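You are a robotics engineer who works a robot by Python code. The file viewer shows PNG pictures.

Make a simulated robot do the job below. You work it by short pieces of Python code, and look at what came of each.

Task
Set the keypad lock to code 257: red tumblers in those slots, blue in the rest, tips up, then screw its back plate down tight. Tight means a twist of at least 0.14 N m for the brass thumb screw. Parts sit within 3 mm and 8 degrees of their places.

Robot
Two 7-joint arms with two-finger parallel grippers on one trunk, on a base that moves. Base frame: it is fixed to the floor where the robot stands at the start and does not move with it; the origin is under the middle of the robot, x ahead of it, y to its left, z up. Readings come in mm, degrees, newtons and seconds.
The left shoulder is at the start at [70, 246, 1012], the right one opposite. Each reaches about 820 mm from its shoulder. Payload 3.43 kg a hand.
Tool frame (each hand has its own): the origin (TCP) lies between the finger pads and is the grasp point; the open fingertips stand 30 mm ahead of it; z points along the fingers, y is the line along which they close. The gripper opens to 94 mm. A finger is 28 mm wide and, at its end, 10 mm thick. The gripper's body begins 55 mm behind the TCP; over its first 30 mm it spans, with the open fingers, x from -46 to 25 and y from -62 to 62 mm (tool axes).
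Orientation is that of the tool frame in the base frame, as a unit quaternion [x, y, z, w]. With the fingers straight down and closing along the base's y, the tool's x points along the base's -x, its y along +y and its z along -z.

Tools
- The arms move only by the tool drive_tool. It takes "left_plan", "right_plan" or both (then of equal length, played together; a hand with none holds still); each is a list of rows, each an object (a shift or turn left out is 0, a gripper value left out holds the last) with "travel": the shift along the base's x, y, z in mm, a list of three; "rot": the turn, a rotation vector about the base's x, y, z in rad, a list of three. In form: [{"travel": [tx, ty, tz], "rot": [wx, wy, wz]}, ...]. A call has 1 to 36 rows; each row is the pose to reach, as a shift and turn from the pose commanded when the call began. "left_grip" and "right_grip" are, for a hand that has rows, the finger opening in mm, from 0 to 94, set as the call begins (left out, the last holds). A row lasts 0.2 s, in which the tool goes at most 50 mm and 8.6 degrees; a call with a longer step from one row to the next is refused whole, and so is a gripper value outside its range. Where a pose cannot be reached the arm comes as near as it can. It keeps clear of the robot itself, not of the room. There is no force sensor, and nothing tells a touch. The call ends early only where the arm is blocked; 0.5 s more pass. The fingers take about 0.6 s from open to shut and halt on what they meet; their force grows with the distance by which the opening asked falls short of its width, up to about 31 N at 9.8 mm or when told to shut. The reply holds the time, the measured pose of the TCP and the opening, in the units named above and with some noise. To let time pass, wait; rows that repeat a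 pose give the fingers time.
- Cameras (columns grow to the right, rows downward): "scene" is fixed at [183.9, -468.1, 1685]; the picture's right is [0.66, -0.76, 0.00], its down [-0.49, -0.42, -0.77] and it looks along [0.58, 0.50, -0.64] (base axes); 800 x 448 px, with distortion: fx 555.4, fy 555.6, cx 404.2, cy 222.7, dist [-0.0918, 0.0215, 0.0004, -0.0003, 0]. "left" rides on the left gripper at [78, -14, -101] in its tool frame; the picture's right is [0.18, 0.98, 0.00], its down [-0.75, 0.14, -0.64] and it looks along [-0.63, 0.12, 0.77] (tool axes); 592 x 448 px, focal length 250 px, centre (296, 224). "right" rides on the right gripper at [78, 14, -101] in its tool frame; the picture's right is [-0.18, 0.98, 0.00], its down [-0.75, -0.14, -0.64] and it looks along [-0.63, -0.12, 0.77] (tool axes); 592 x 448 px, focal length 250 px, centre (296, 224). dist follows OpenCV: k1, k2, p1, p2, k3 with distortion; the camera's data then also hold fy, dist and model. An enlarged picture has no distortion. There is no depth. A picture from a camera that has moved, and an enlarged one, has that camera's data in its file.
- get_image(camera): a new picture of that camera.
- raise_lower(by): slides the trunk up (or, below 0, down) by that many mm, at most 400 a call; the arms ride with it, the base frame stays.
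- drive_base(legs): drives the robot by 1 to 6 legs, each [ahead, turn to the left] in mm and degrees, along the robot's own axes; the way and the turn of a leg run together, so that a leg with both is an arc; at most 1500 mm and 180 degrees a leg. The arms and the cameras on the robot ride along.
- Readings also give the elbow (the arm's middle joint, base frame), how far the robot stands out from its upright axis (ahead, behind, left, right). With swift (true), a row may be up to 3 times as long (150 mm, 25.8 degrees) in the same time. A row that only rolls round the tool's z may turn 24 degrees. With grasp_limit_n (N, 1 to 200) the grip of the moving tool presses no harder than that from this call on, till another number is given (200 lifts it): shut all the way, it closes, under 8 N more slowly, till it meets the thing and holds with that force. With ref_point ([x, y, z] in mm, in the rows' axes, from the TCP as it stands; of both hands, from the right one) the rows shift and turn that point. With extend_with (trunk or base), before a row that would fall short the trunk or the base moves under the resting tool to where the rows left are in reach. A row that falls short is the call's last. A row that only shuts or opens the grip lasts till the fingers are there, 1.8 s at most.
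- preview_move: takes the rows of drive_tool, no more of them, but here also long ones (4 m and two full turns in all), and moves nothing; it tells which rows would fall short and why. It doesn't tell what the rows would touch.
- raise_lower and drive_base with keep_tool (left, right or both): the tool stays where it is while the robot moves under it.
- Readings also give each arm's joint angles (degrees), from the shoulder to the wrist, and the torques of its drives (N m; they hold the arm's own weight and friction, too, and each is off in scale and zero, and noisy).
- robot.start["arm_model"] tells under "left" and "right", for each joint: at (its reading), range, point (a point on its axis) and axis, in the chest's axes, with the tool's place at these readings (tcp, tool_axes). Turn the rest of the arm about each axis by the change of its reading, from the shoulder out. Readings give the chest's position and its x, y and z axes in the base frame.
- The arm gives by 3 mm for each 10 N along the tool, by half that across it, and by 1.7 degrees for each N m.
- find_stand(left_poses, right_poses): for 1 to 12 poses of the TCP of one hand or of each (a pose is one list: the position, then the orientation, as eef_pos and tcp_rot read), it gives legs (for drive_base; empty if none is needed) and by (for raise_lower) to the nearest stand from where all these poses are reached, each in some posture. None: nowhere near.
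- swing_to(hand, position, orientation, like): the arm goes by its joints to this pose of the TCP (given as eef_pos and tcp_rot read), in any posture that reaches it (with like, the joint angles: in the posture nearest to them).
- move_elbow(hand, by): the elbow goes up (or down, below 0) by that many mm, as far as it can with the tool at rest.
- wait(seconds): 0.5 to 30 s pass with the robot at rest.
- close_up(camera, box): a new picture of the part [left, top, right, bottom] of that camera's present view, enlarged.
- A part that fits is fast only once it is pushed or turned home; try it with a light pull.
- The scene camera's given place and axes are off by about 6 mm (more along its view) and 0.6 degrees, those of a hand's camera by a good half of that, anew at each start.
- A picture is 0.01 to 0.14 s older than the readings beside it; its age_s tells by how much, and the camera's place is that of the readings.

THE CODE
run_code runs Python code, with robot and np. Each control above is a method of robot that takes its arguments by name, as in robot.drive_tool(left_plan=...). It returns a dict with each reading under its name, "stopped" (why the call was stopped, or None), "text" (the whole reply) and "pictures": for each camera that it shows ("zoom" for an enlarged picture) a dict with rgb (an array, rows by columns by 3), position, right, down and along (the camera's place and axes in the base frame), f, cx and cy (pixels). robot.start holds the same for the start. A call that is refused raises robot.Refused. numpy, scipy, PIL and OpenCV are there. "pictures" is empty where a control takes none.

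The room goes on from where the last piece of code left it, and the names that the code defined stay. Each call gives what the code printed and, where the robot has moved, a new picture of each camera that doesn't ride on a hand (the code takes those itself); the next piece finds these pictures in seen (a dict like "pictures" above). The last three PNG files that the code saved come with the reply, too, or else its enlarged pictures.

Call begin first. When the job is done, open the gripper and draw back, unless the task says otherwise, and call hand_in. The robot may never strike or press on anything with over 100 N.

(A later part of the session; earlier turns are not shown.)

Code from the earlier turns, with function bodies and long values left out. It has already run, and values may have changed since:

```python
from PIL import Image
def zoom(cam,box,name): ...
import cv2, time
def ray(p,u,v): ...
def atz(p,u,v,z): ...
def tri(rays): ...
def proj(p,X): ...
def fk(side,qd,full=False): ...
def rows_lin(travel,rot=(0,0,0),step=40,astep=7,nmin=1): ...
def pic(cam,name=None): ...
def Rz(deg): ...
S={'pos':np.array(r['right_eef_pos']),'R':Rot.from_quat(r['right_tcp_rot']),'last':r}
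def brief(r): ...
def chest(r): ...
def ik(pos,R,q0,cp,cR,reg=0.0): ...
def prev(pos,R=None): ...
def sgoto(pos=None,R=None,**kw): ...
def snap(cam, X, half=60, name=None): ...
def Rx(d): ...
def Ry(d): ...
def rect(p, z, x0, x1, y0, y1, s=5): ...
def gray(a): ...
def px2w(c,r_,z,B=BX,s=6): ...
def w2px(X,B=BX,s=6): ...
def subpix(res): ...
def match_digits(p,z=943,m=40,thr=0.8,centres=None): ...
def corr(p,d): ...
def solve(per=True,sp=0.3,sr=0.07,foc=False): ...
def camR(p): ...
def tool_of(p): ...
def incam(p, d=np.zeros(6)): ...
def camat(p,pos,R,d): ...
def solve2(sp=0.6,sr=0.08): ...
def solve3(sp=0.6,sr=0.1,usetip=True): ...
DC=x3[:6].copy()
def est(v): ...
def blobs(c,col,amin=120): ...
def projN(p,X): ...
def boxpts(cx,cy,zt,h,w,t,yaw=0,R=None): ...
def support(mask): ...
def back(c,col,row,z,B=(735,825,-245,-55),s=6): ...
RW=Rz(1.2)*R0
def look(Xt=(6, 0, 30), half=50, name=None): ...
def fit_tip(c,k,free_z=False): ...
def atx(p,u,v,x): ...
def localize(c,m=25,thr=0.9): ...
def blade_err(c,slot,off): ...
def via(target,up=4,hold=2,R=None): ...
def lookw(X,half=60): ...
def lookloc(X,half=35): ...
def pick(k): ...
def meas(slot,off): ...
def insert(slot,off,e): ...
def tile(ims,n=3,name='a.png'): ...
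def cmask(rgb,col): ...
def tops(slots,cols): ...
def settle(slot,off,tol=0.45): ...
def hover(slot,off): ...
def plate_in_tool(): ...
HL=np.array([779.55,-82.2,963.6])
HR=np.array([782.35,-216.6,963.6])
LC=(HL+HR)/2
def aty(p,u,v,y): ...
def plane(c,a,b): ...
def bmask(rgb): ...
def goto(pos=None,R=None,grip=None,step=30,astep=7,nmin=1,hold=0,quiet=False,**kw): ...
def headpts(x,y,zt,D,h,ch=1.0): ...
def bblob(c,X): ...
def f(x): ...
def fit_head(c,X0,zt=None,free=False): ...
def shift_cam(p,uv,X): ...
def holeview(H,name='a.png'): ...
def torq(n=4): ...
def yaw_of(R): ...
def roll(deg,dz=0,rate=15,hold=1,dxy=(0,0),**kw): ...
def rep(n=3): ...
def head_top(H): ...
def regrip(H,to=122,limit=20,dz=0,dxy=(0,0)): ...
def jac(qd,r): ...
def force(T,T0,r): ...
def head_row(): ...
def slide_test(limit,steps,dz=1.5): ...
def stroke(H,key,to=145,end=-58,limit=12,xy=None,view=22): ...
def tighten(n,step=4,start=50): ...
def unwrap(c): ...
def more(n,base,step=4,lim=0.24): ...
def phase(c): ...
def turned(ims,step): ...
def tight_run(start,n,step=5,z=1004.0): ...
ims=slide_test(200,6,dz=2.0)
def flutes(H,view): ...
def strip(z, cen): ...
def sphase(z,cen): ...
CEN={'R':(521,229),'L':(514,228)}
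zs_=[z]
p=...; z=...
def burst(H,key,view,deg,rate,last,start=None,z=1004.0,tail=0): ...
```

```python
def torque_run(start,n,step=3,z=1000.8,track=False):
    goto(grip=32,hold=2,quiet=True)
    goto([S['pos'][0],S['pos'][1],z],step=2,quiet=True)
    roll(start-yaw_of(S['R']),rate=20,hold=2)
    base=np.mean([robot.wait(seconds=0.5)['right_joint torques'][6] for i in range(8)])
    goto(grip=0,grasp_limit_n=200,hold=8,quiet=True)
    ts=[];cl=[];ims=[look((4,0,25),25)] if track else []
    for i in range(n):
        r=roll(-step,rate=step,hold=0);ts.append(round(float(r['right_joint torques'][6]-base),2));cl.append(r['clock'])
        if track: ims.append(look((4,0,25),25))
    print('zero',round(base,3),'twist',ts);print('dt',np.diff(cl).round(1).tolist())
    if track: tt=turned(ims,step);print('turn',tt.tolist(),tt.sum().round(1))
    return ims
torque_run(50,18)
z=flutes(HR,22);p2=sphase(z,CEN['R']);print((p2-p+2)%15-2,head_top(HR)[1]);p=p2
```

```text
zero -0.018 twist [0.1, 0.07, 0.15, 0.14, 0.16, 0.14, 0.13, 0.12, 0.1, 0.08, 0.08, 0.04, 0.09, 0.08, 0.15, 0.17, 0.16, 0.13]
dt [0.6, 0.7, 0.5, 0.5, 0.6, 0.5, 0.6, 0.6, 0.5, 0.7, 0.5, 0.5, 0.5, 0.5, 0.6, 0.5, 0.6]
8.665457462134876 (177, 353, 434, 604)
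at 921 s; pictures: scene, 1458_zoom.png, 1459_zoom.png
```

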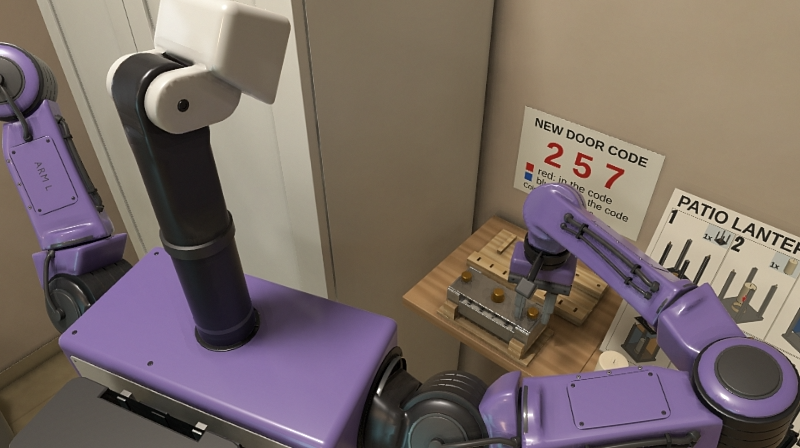

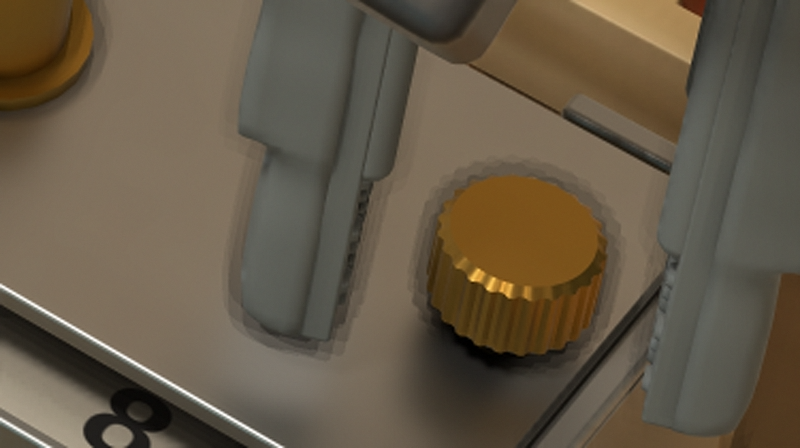

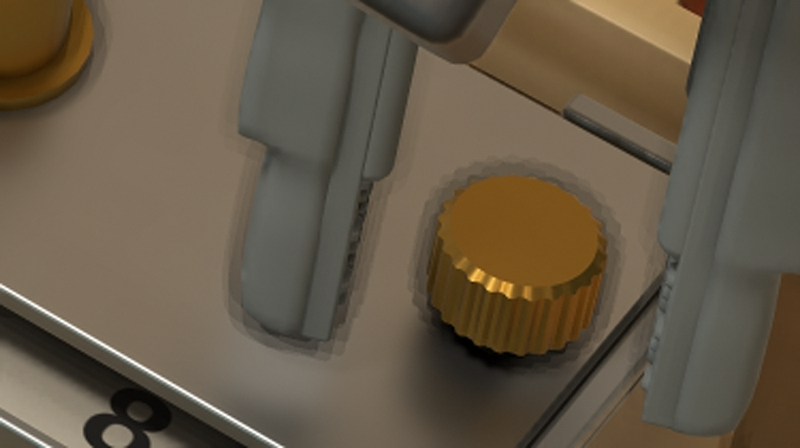

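```python
goto(S['pos']*[1,1,0]+[0,0,1035],step=8,quiet=True)
sgoto([778.9,-82.5,1035],step=25,quiet=True)
sgoto([778.9,-82.5,1016],step=6,hold=2)
c=look((0,0,35),55,'b.png')
ct=incam(c,DC);im=rect(ct,c['tp'][2]-981.4,-15,15,-15,15,14);cv2.circle(im,(210,210),int(8*14),(0,255,0),1);Image.fromarray(im).save('a.png')
```

```text
t 925.3 pos [779.9, -81.1, 1014.0] cmd [ 778.9  -82.5 1016. ] rot [-0.12  0.23 22.01] w 32.3 q [132.1, 42.9, 54.0, 113.5, -37.4, -89.7, 81.8] stop None
at 925 s; pictures: scene, b.png, a.png
```

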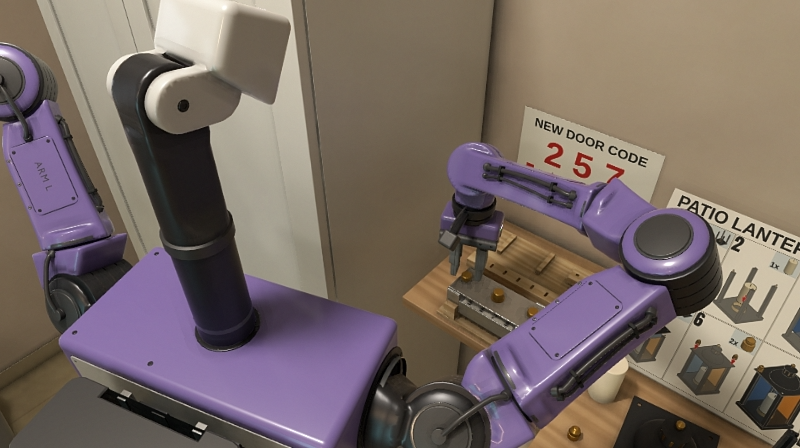

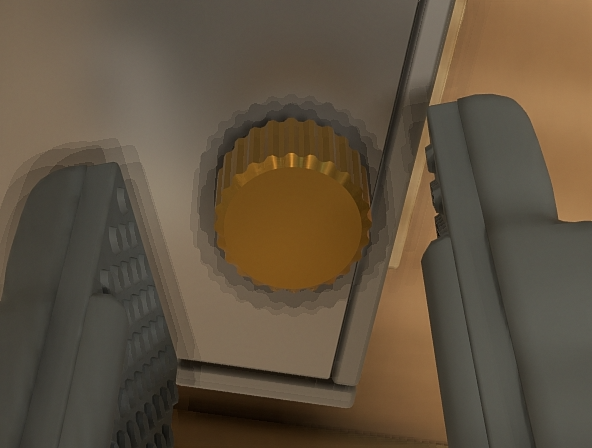

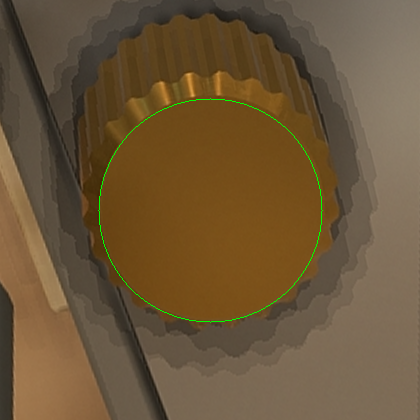

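```python
goto([S['pos'][0],S['pos'][1],1004],step=4,quiet=True)
ims=torque_run(75,30,step=4,z=1001.2,track=True)
z=flutes(HL,32);pL=sphase(z,CEN['L']);print(head_top(HL)[1])
Image.fromarray(z['rgb']).save('a.png')
```

```text
zero -0.015 twist [0.1, 0.09, 0.07, 0.07, 0.09, 0.04, 0.06, 0.12, 0.1, 0.1, 0.1, 0.12, 0.1, 0.12, 0.12, 0.15, 0.07, 0.1, 0.12, 0.1, 0.06, 0.02, 0.09, 0.12, 0.04, 0.14, 0.12, 0.1, 0.12, 0.06]
dt [0.7, 0.5, 0.6, 0.5, 0.8, 0.5, 0.6, 0.6, 0.7, 0.5, 0.7, 0.5, 0.6, 0.6, 0.6, 0.7, 0.5, 0.6, 0.5, 0.7, 0.6, 0.6, 0.6, 1.2, 0.7, 0.6, 0.6, 0.6, 0.6]
turn [3.8, 2.6, 2.3, 0.0, 0.5, -0.7, 1.1, 1.4, 4.1, 3.8, 3.7, 3.6, 3.4, 3.7, 3.5, 3.2, 1.5, 0.8, 1.4, 1.0, -0.0, -0.5, 0.5, 1.3, 1.6, 0.9, 0.2, 0.8, 0.7, 0.4] 50.6
(180, 340, 434, 586)
at 957 s; pictures: scene, a.png
```

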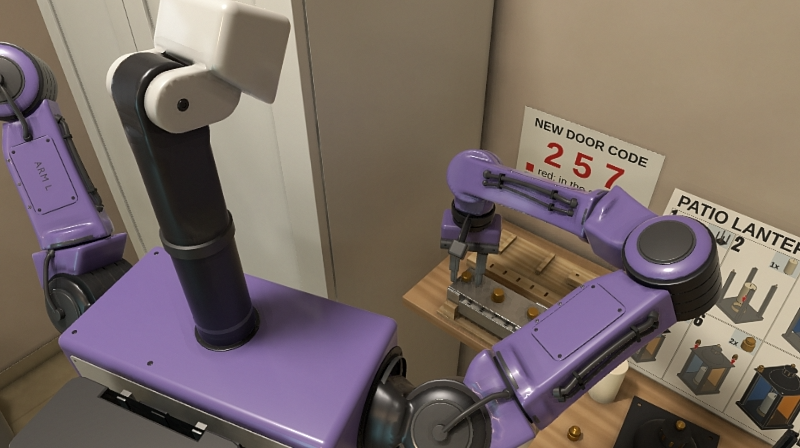

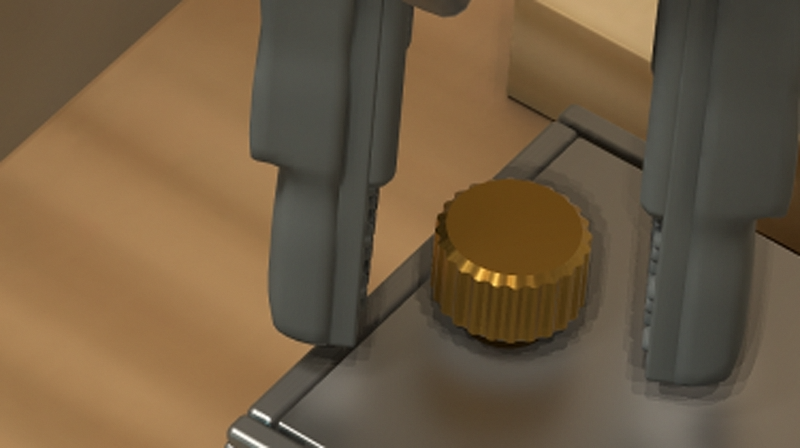

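```python
def burst(H,key,view,deg,rate,last,z=1001.0):
    goto([S['pos'][0],S['pos'][1],z],step=2,quiet=True)
    roll(view+deg/2-yaw_of(S['R']),rate=20,hold=2)
    goto(grip=0,grasp_limit_n=200,hold=7,quiet=True)
    r=roll(-deg,rate=rate,hold=0);t=round(r['right_joint torques'][6]+0.02,2)
    zz=flutes(H,view);p=sphase(zz,CEN[key])
    print('burst',deg,'rate',rate*5,'twist',t,'screw turned (mod 15)',round((p-last+2)%15-2,1))
    return zz,p
for deg,rate in [(100,3),(100,3),(100,20),(100,3),(100,3)]:
    z,pL=burst(HL,'L',32,deg,rate,pL)
torque_run(60,24,z=1001.0)
z=flutes(HL,32);p2=sphase(z,CEN['L']);print((p2-pL+2)%15-2,head_top(HL)[1]);pL=p2
Image.fromarray(z['rgb']).save('a.png')
```

```text
burst 100 rate 15 twist 0.11 screw turned (mod 15) 0.6
burst 100 rate 15 twist 0.15 screw turned (mod 15) 12.5
burst 100 rate 100 twist 0.09 screw turned (mod 15) 11.9
burst 100 rate 15 twist 0.07 screw turned (mod 15) 11.4
burst 100 rate 15 twist 0.03 screw turned (mod 15) 2.2
zero -0.035 twist [0.15, 0.15, 0.14, 0.12, 0.1, 0.08, 0.07, 0.06, 0.1, 0.15, 0.17, 0.1, 0.15, 0.15, 0.15, 0.11, 0.11, 0.06, 0.07, 0.06, 0.12, 0.17, 0.14, 0.15]
dt [0.7, 0.6, 0.6, 0.5, 0.6, 0.6, 0.5, 0.5, 0.6, 0.5, 0.9, 0.6, 0.5, 0.6, 0.6, 0.5, 0.5, 0.6, 0.6, 0.5, 0.5, 0.6, 0.5]
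0.9205329906106936 (180, 341, 436, 586)
at 1043 s; pictures: scene, a.png
```

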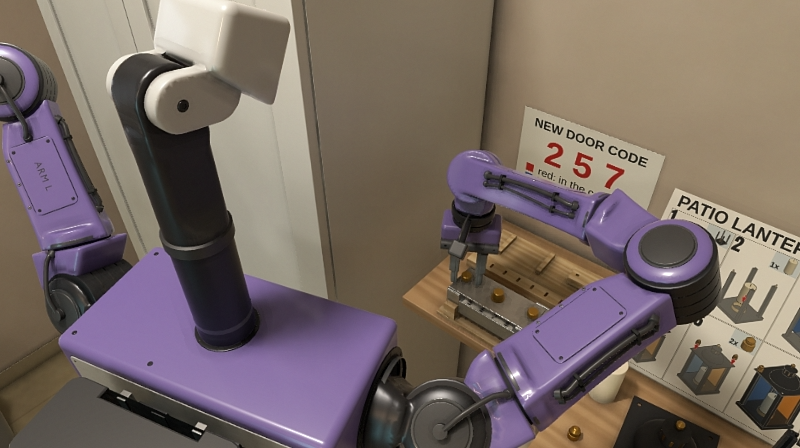

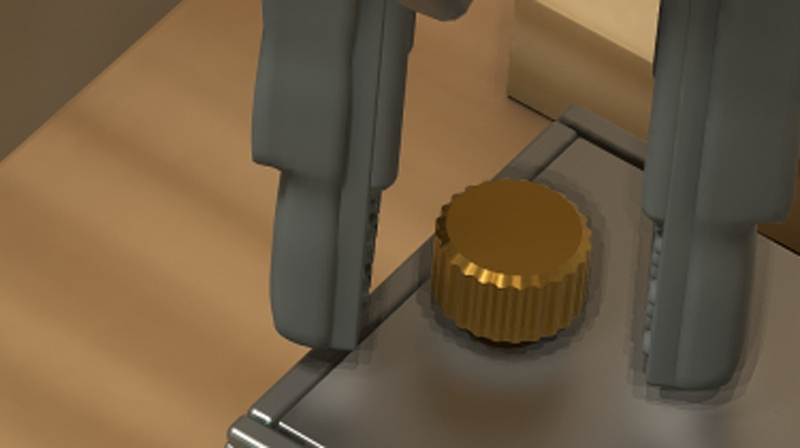

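```python
def hphase():
    goto(grip=32,hold=2,quiet=True)
    roll(10-yaw_of(S['R']),rate=20,hold=2)
    c=look((4,0,25),25)
    # remove the head's sideways offset, found from its silhouette
    a=cv2.GaussianBlur(c['rgb'],(0,0),1).astype(float);m=(a[...,0]-a[...,2])>28
    n,lab,stt,cen=cv2.connectedComponentsWithStats(m.astype(np.uint8));i=lab[300,300];u=(stt[i,0]+stt[i,2]/2)
    return phase(c)[0],u,c
ims=torque_run(40,12,z=1001.0,track=True)
for deg,rate in [(90,22.5),(90,22.5),(90,22.5)]:
    a,ua,_=hphase()
    roll(55-yaw_of(S['R']),rate=20,hold=2);goto(grip=0,grasp_limit_n=200,hold=7,quiet=True);r=roll(-deg,rate=rate,hold=0)
    b,ub,c=hphase();print('quick turn: phase',round(a,1),round(b,1),'head centre px',ua,ub,'twist',r['right_joint torques'][6]+0.03)
Image.fromarray(np.vstack([unwrap(c) for c in ims])).save('a.png')
```

```text
zero -0.029 twist [0.08, 0.08, 0.04, 0.05, 0.09, 0.14, 0.15, 0.15, 0.17, 0.13, 0.1, 0.08]
dt [0.9, 0.6, 0.5, 0.7, 0.5, 0.6, 0.6, 0.5, 0.6, 0.5, 0.6]
turn [0.3, 0.2, -0.9, -0.1, 0.3, 0.7, 0.7, -0.1, -0.3, 1.5, 0.2, 0.5] 3.0
quick turn: phase -5.0 3.7 head centre px 281.0 288.0 twist 0.0
quick turn: phase 4.8 3.0 head centre px 291.0 286.0 twist 0.04
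quick turn: phase 4.0 6.1 head centre px 288.5 288.0 twist 0.05
at 1084 s; pictures: scene, a.png
```

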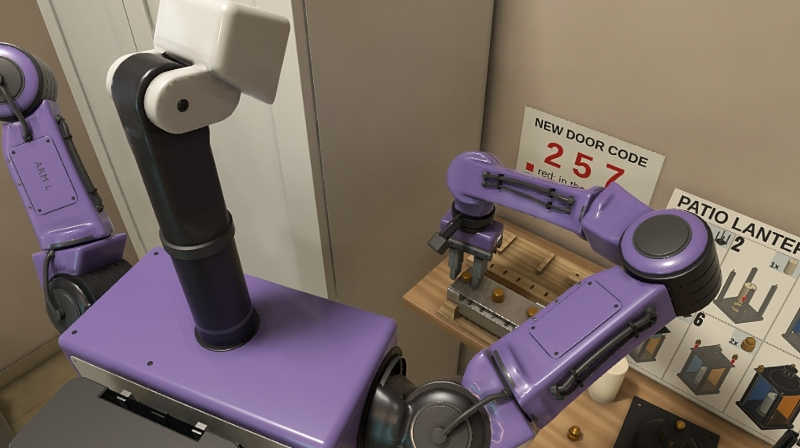

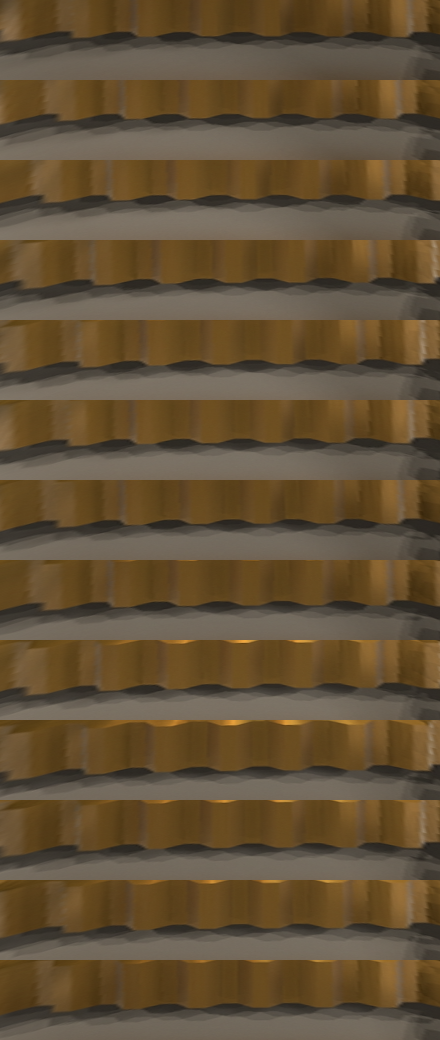

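```python
goto(S['pos']*[1,1,0]+[0,0,1035],step=8,quiet=True)
sgoto([781.7,-216.6,1035],step=25,quiet=True)
sgoto([781.7,-216.6,1006],step=6,hold=2)
ims=torque_run(40,14,z=1001.0,track=True)
goto(grip=32,hold=3,quiet=True)
goto(S['pos']*[1,1,0]+[0,0,1040],step=8,quiet=True)
roll(1.2-yaw_of(S['R']),rate=15)
sgoto([815,-160,1055],RW,grip=94,hold=3)
cP2=lookw(LC,140)
Image.fromarray(rect(cP2,966.6,735,825,-245,-55,6)).save('top.png')
```

```text
t 1088.7 pos [782.2, -216.7, 1005.3] cmd [ 781.7 -216.6 1006. ] rot [0.   0.11 9.87] w 32.2 q [143.2, 71.5, 42.9, 125.0, -42.9, -103.1, 88.4] stop None
zero -0.024 twist [0.07, 0.16, 0.17, 0.15, 0.14, 0.15, 0.1, 0.08, 0.1, 0.08, 0.06, 0.06, 0.09, 0.13]
dt [0.6, 0.5, 0.6, 0.5, 0.6, 0.5, 0.6, 0.6, 0.5, 0.5, 0.5, 0.6, 0.5]
turn [0.5, 1.2, 0.4, 1.3, 1.3, -0.6, -0.1, 1.0, 0.4, 0.1, 0.5, -0.3, 0.3, -0.0] 6.0
t 1110.5 pos [814.9, -158.3, 1053.4] cmd [ 815. -160. 1055.] rot [-0.23  0.11  1.26] w 93.7 q [140.7, 54.2, 48.7, 111.8, -32.6, -100.4, 95.2] stop None
at 1111 s; pictures: scene, top.png
```

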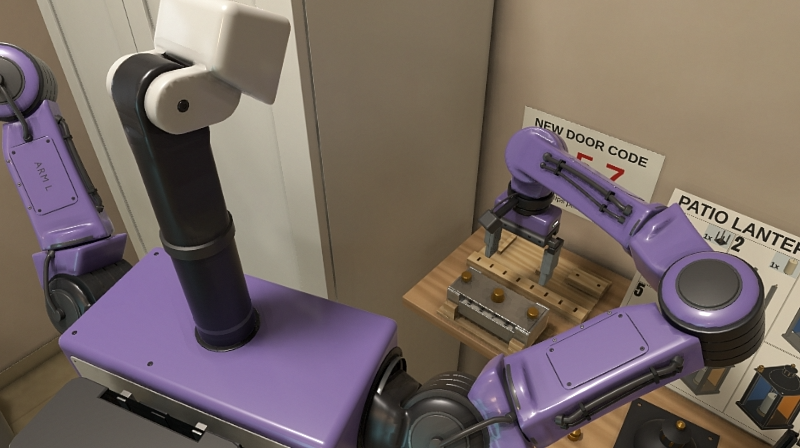

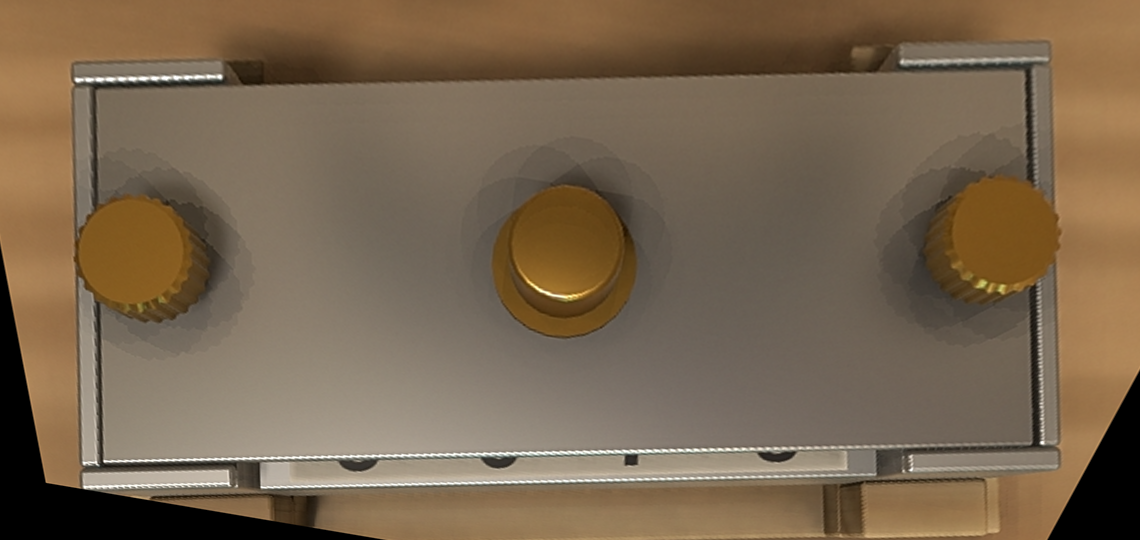

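```python
sgoto([770,-155,1055],RW,quiet=True)
for ang in [-30,-25,-20]:
    tx=prev([735,-160,1020],Ry(ang)*RW);print(ang,tx)
    if 'every row' in tx:
        goto([735,-160,1020],Ry(ang)*RW,step=10,astep=4,hold=2);break
a=lookw([775,-150,960],110);b=lookw(HL+[0,0,8],28);c=lookw(HR+[0,0,8],28)
tile([a['rgb'],b['rgb'],c['rgb']])
```

```text
-30 right hand would fall short: row 1 (row 1: joint 4 at its end (1 is at the shoulder); short by 9.0 mm and 5.0 degrees; the last pose is in reach with the trunk moved by -100.0 mm; with extend_with the robot looks for a place from which the rows are in reach)
-25 right hand would fall short: row 1 (row 1: joint 4 at its end (1 is at the shoulder); short by 4.0 mm and 1.0 degrees; the last pose is in reach with the trunk moved by -50.0 mm; with extend_with the robot looks for a place from which the rows are in reach)
-20 every row is in reach
t 1112.9 pos [734.4, -159.8, 1018.8] cmd [ 735. -160. 1020.] rot [  0.   -19.92   0.92] w 93.7 q [149.8, 62.5, 44.2, 142.6, -60.1, -92.4, 117.9] stop None
at 1113 s; pictures: scene, a.png
```

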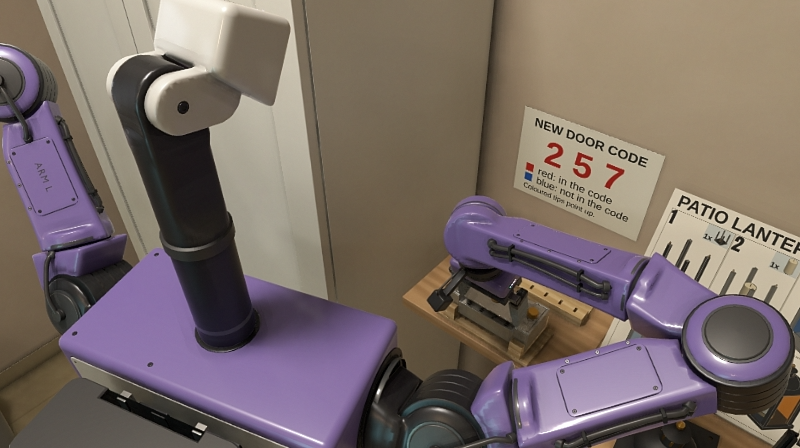

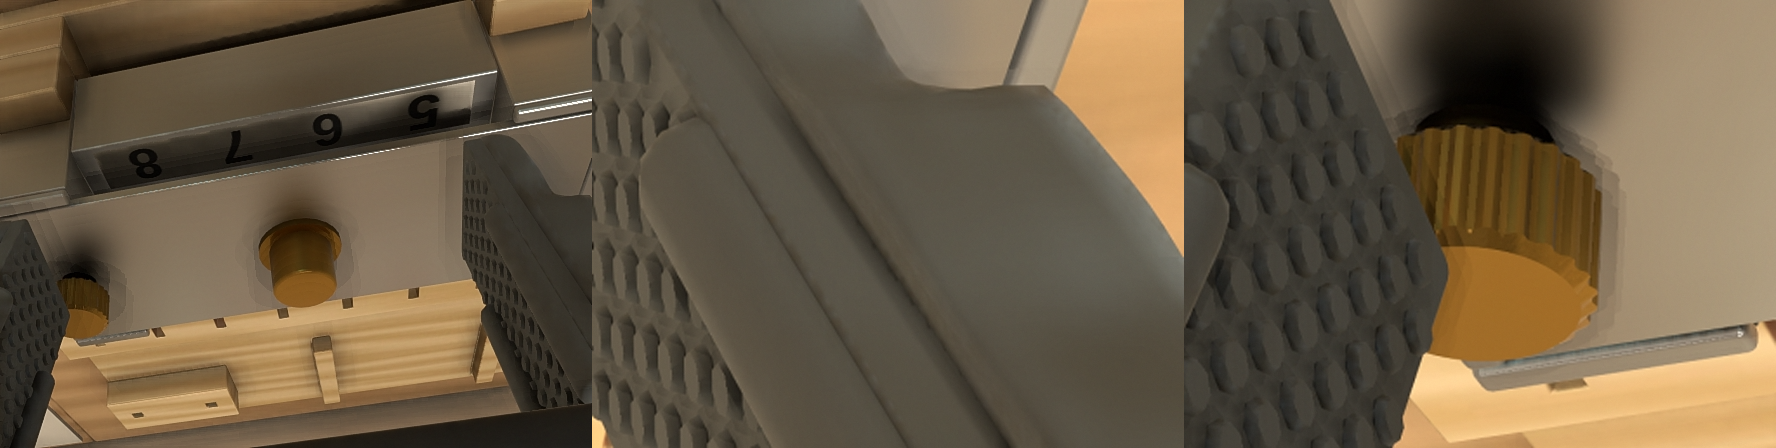

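```python
sgoto([765,-170,1080],RW,step=15,astep=5,quiet=True)
r=sgoto([770,-200,1170],RW,step=20,hold=2)
print(r['right_grip_width'],r['left_grip_width'])
zs=zoom('scene',[420,210,630,380],'zs.png')
pr=pic('right','right.png')
Image.fromarray(np.vstack([robot.start['pictures']['scene']['rgb'][90:,400:],pic('scene')['rgb'][90:,400:]])).resize((700,1253),Image.BICUBIC).save('a.png')
```

```text
t 1115.9 pos [768.8, -199.6, 1170.3] cmd [ 770. -200. 1170.] rot [0.23 0.   1.15] w 93.7 q [155.1, 60.7, 54.0, 112.6, -10.6, -125.9, 108.8] stop None
93.7 94.0
at 1116 s; pictures: scene, zs.png, right.png, a.png
```

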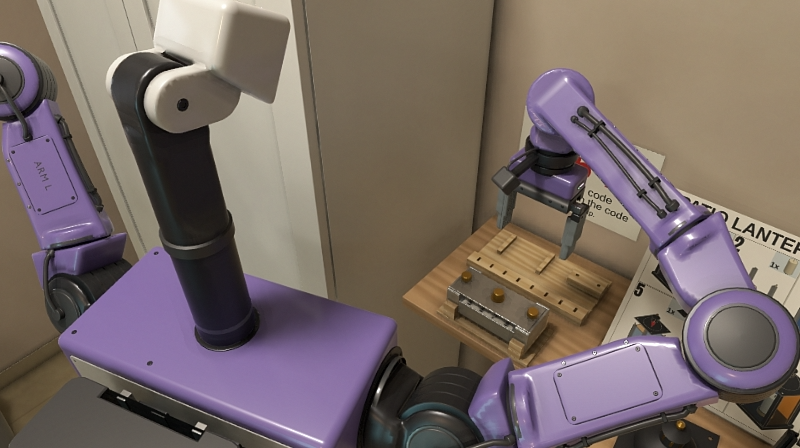

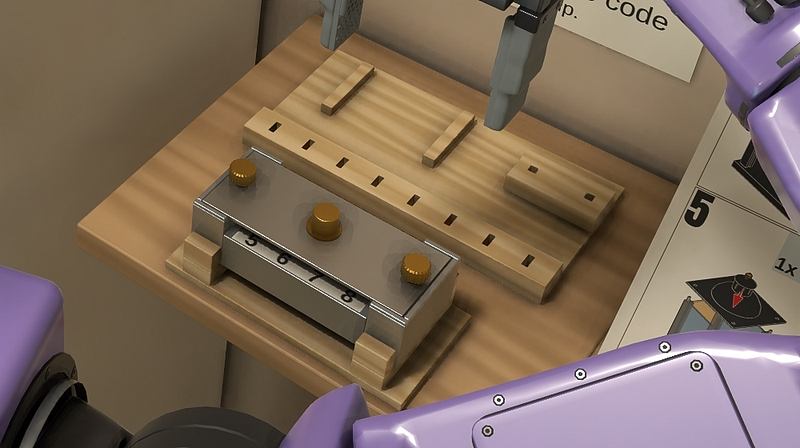

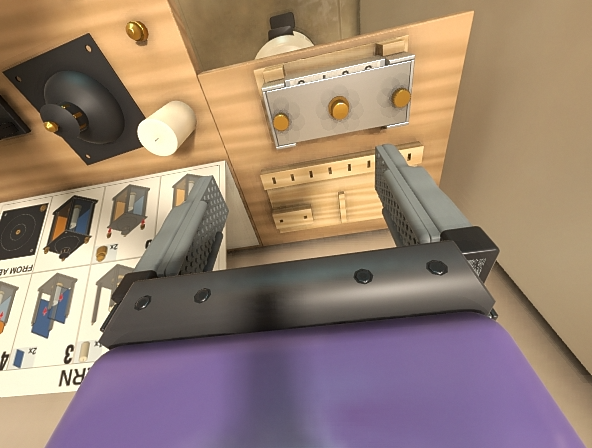

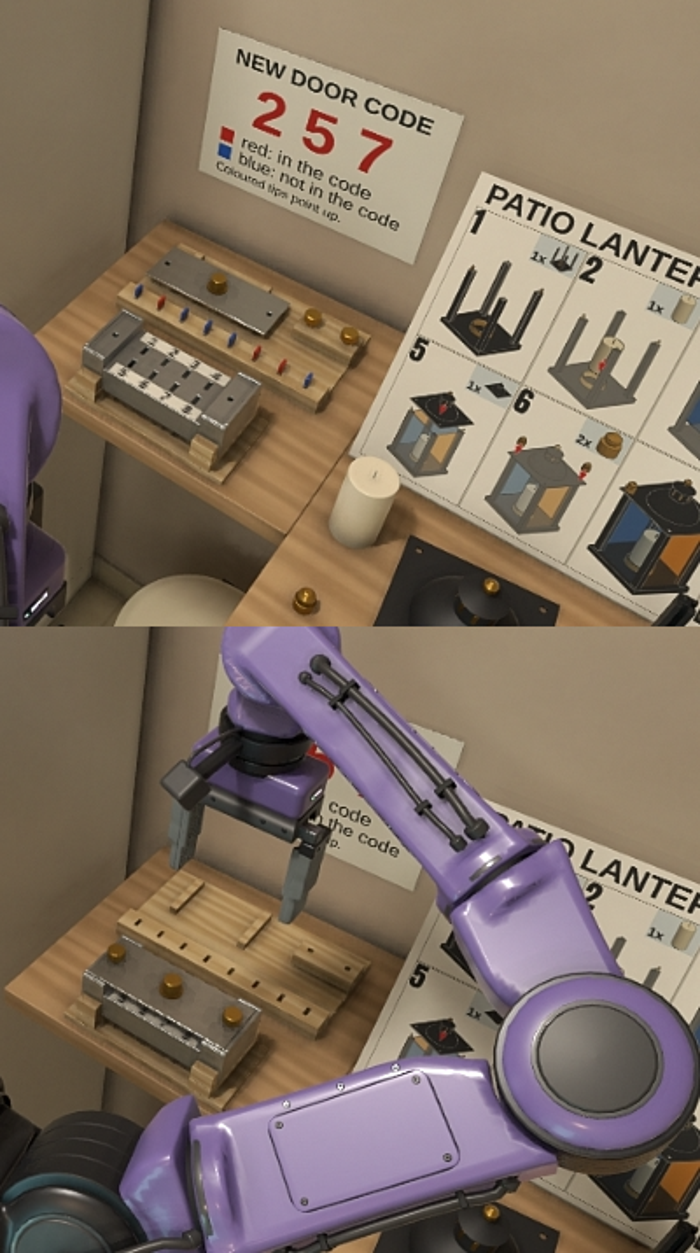

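Request:
hand_in()

```text
Handed in.
```

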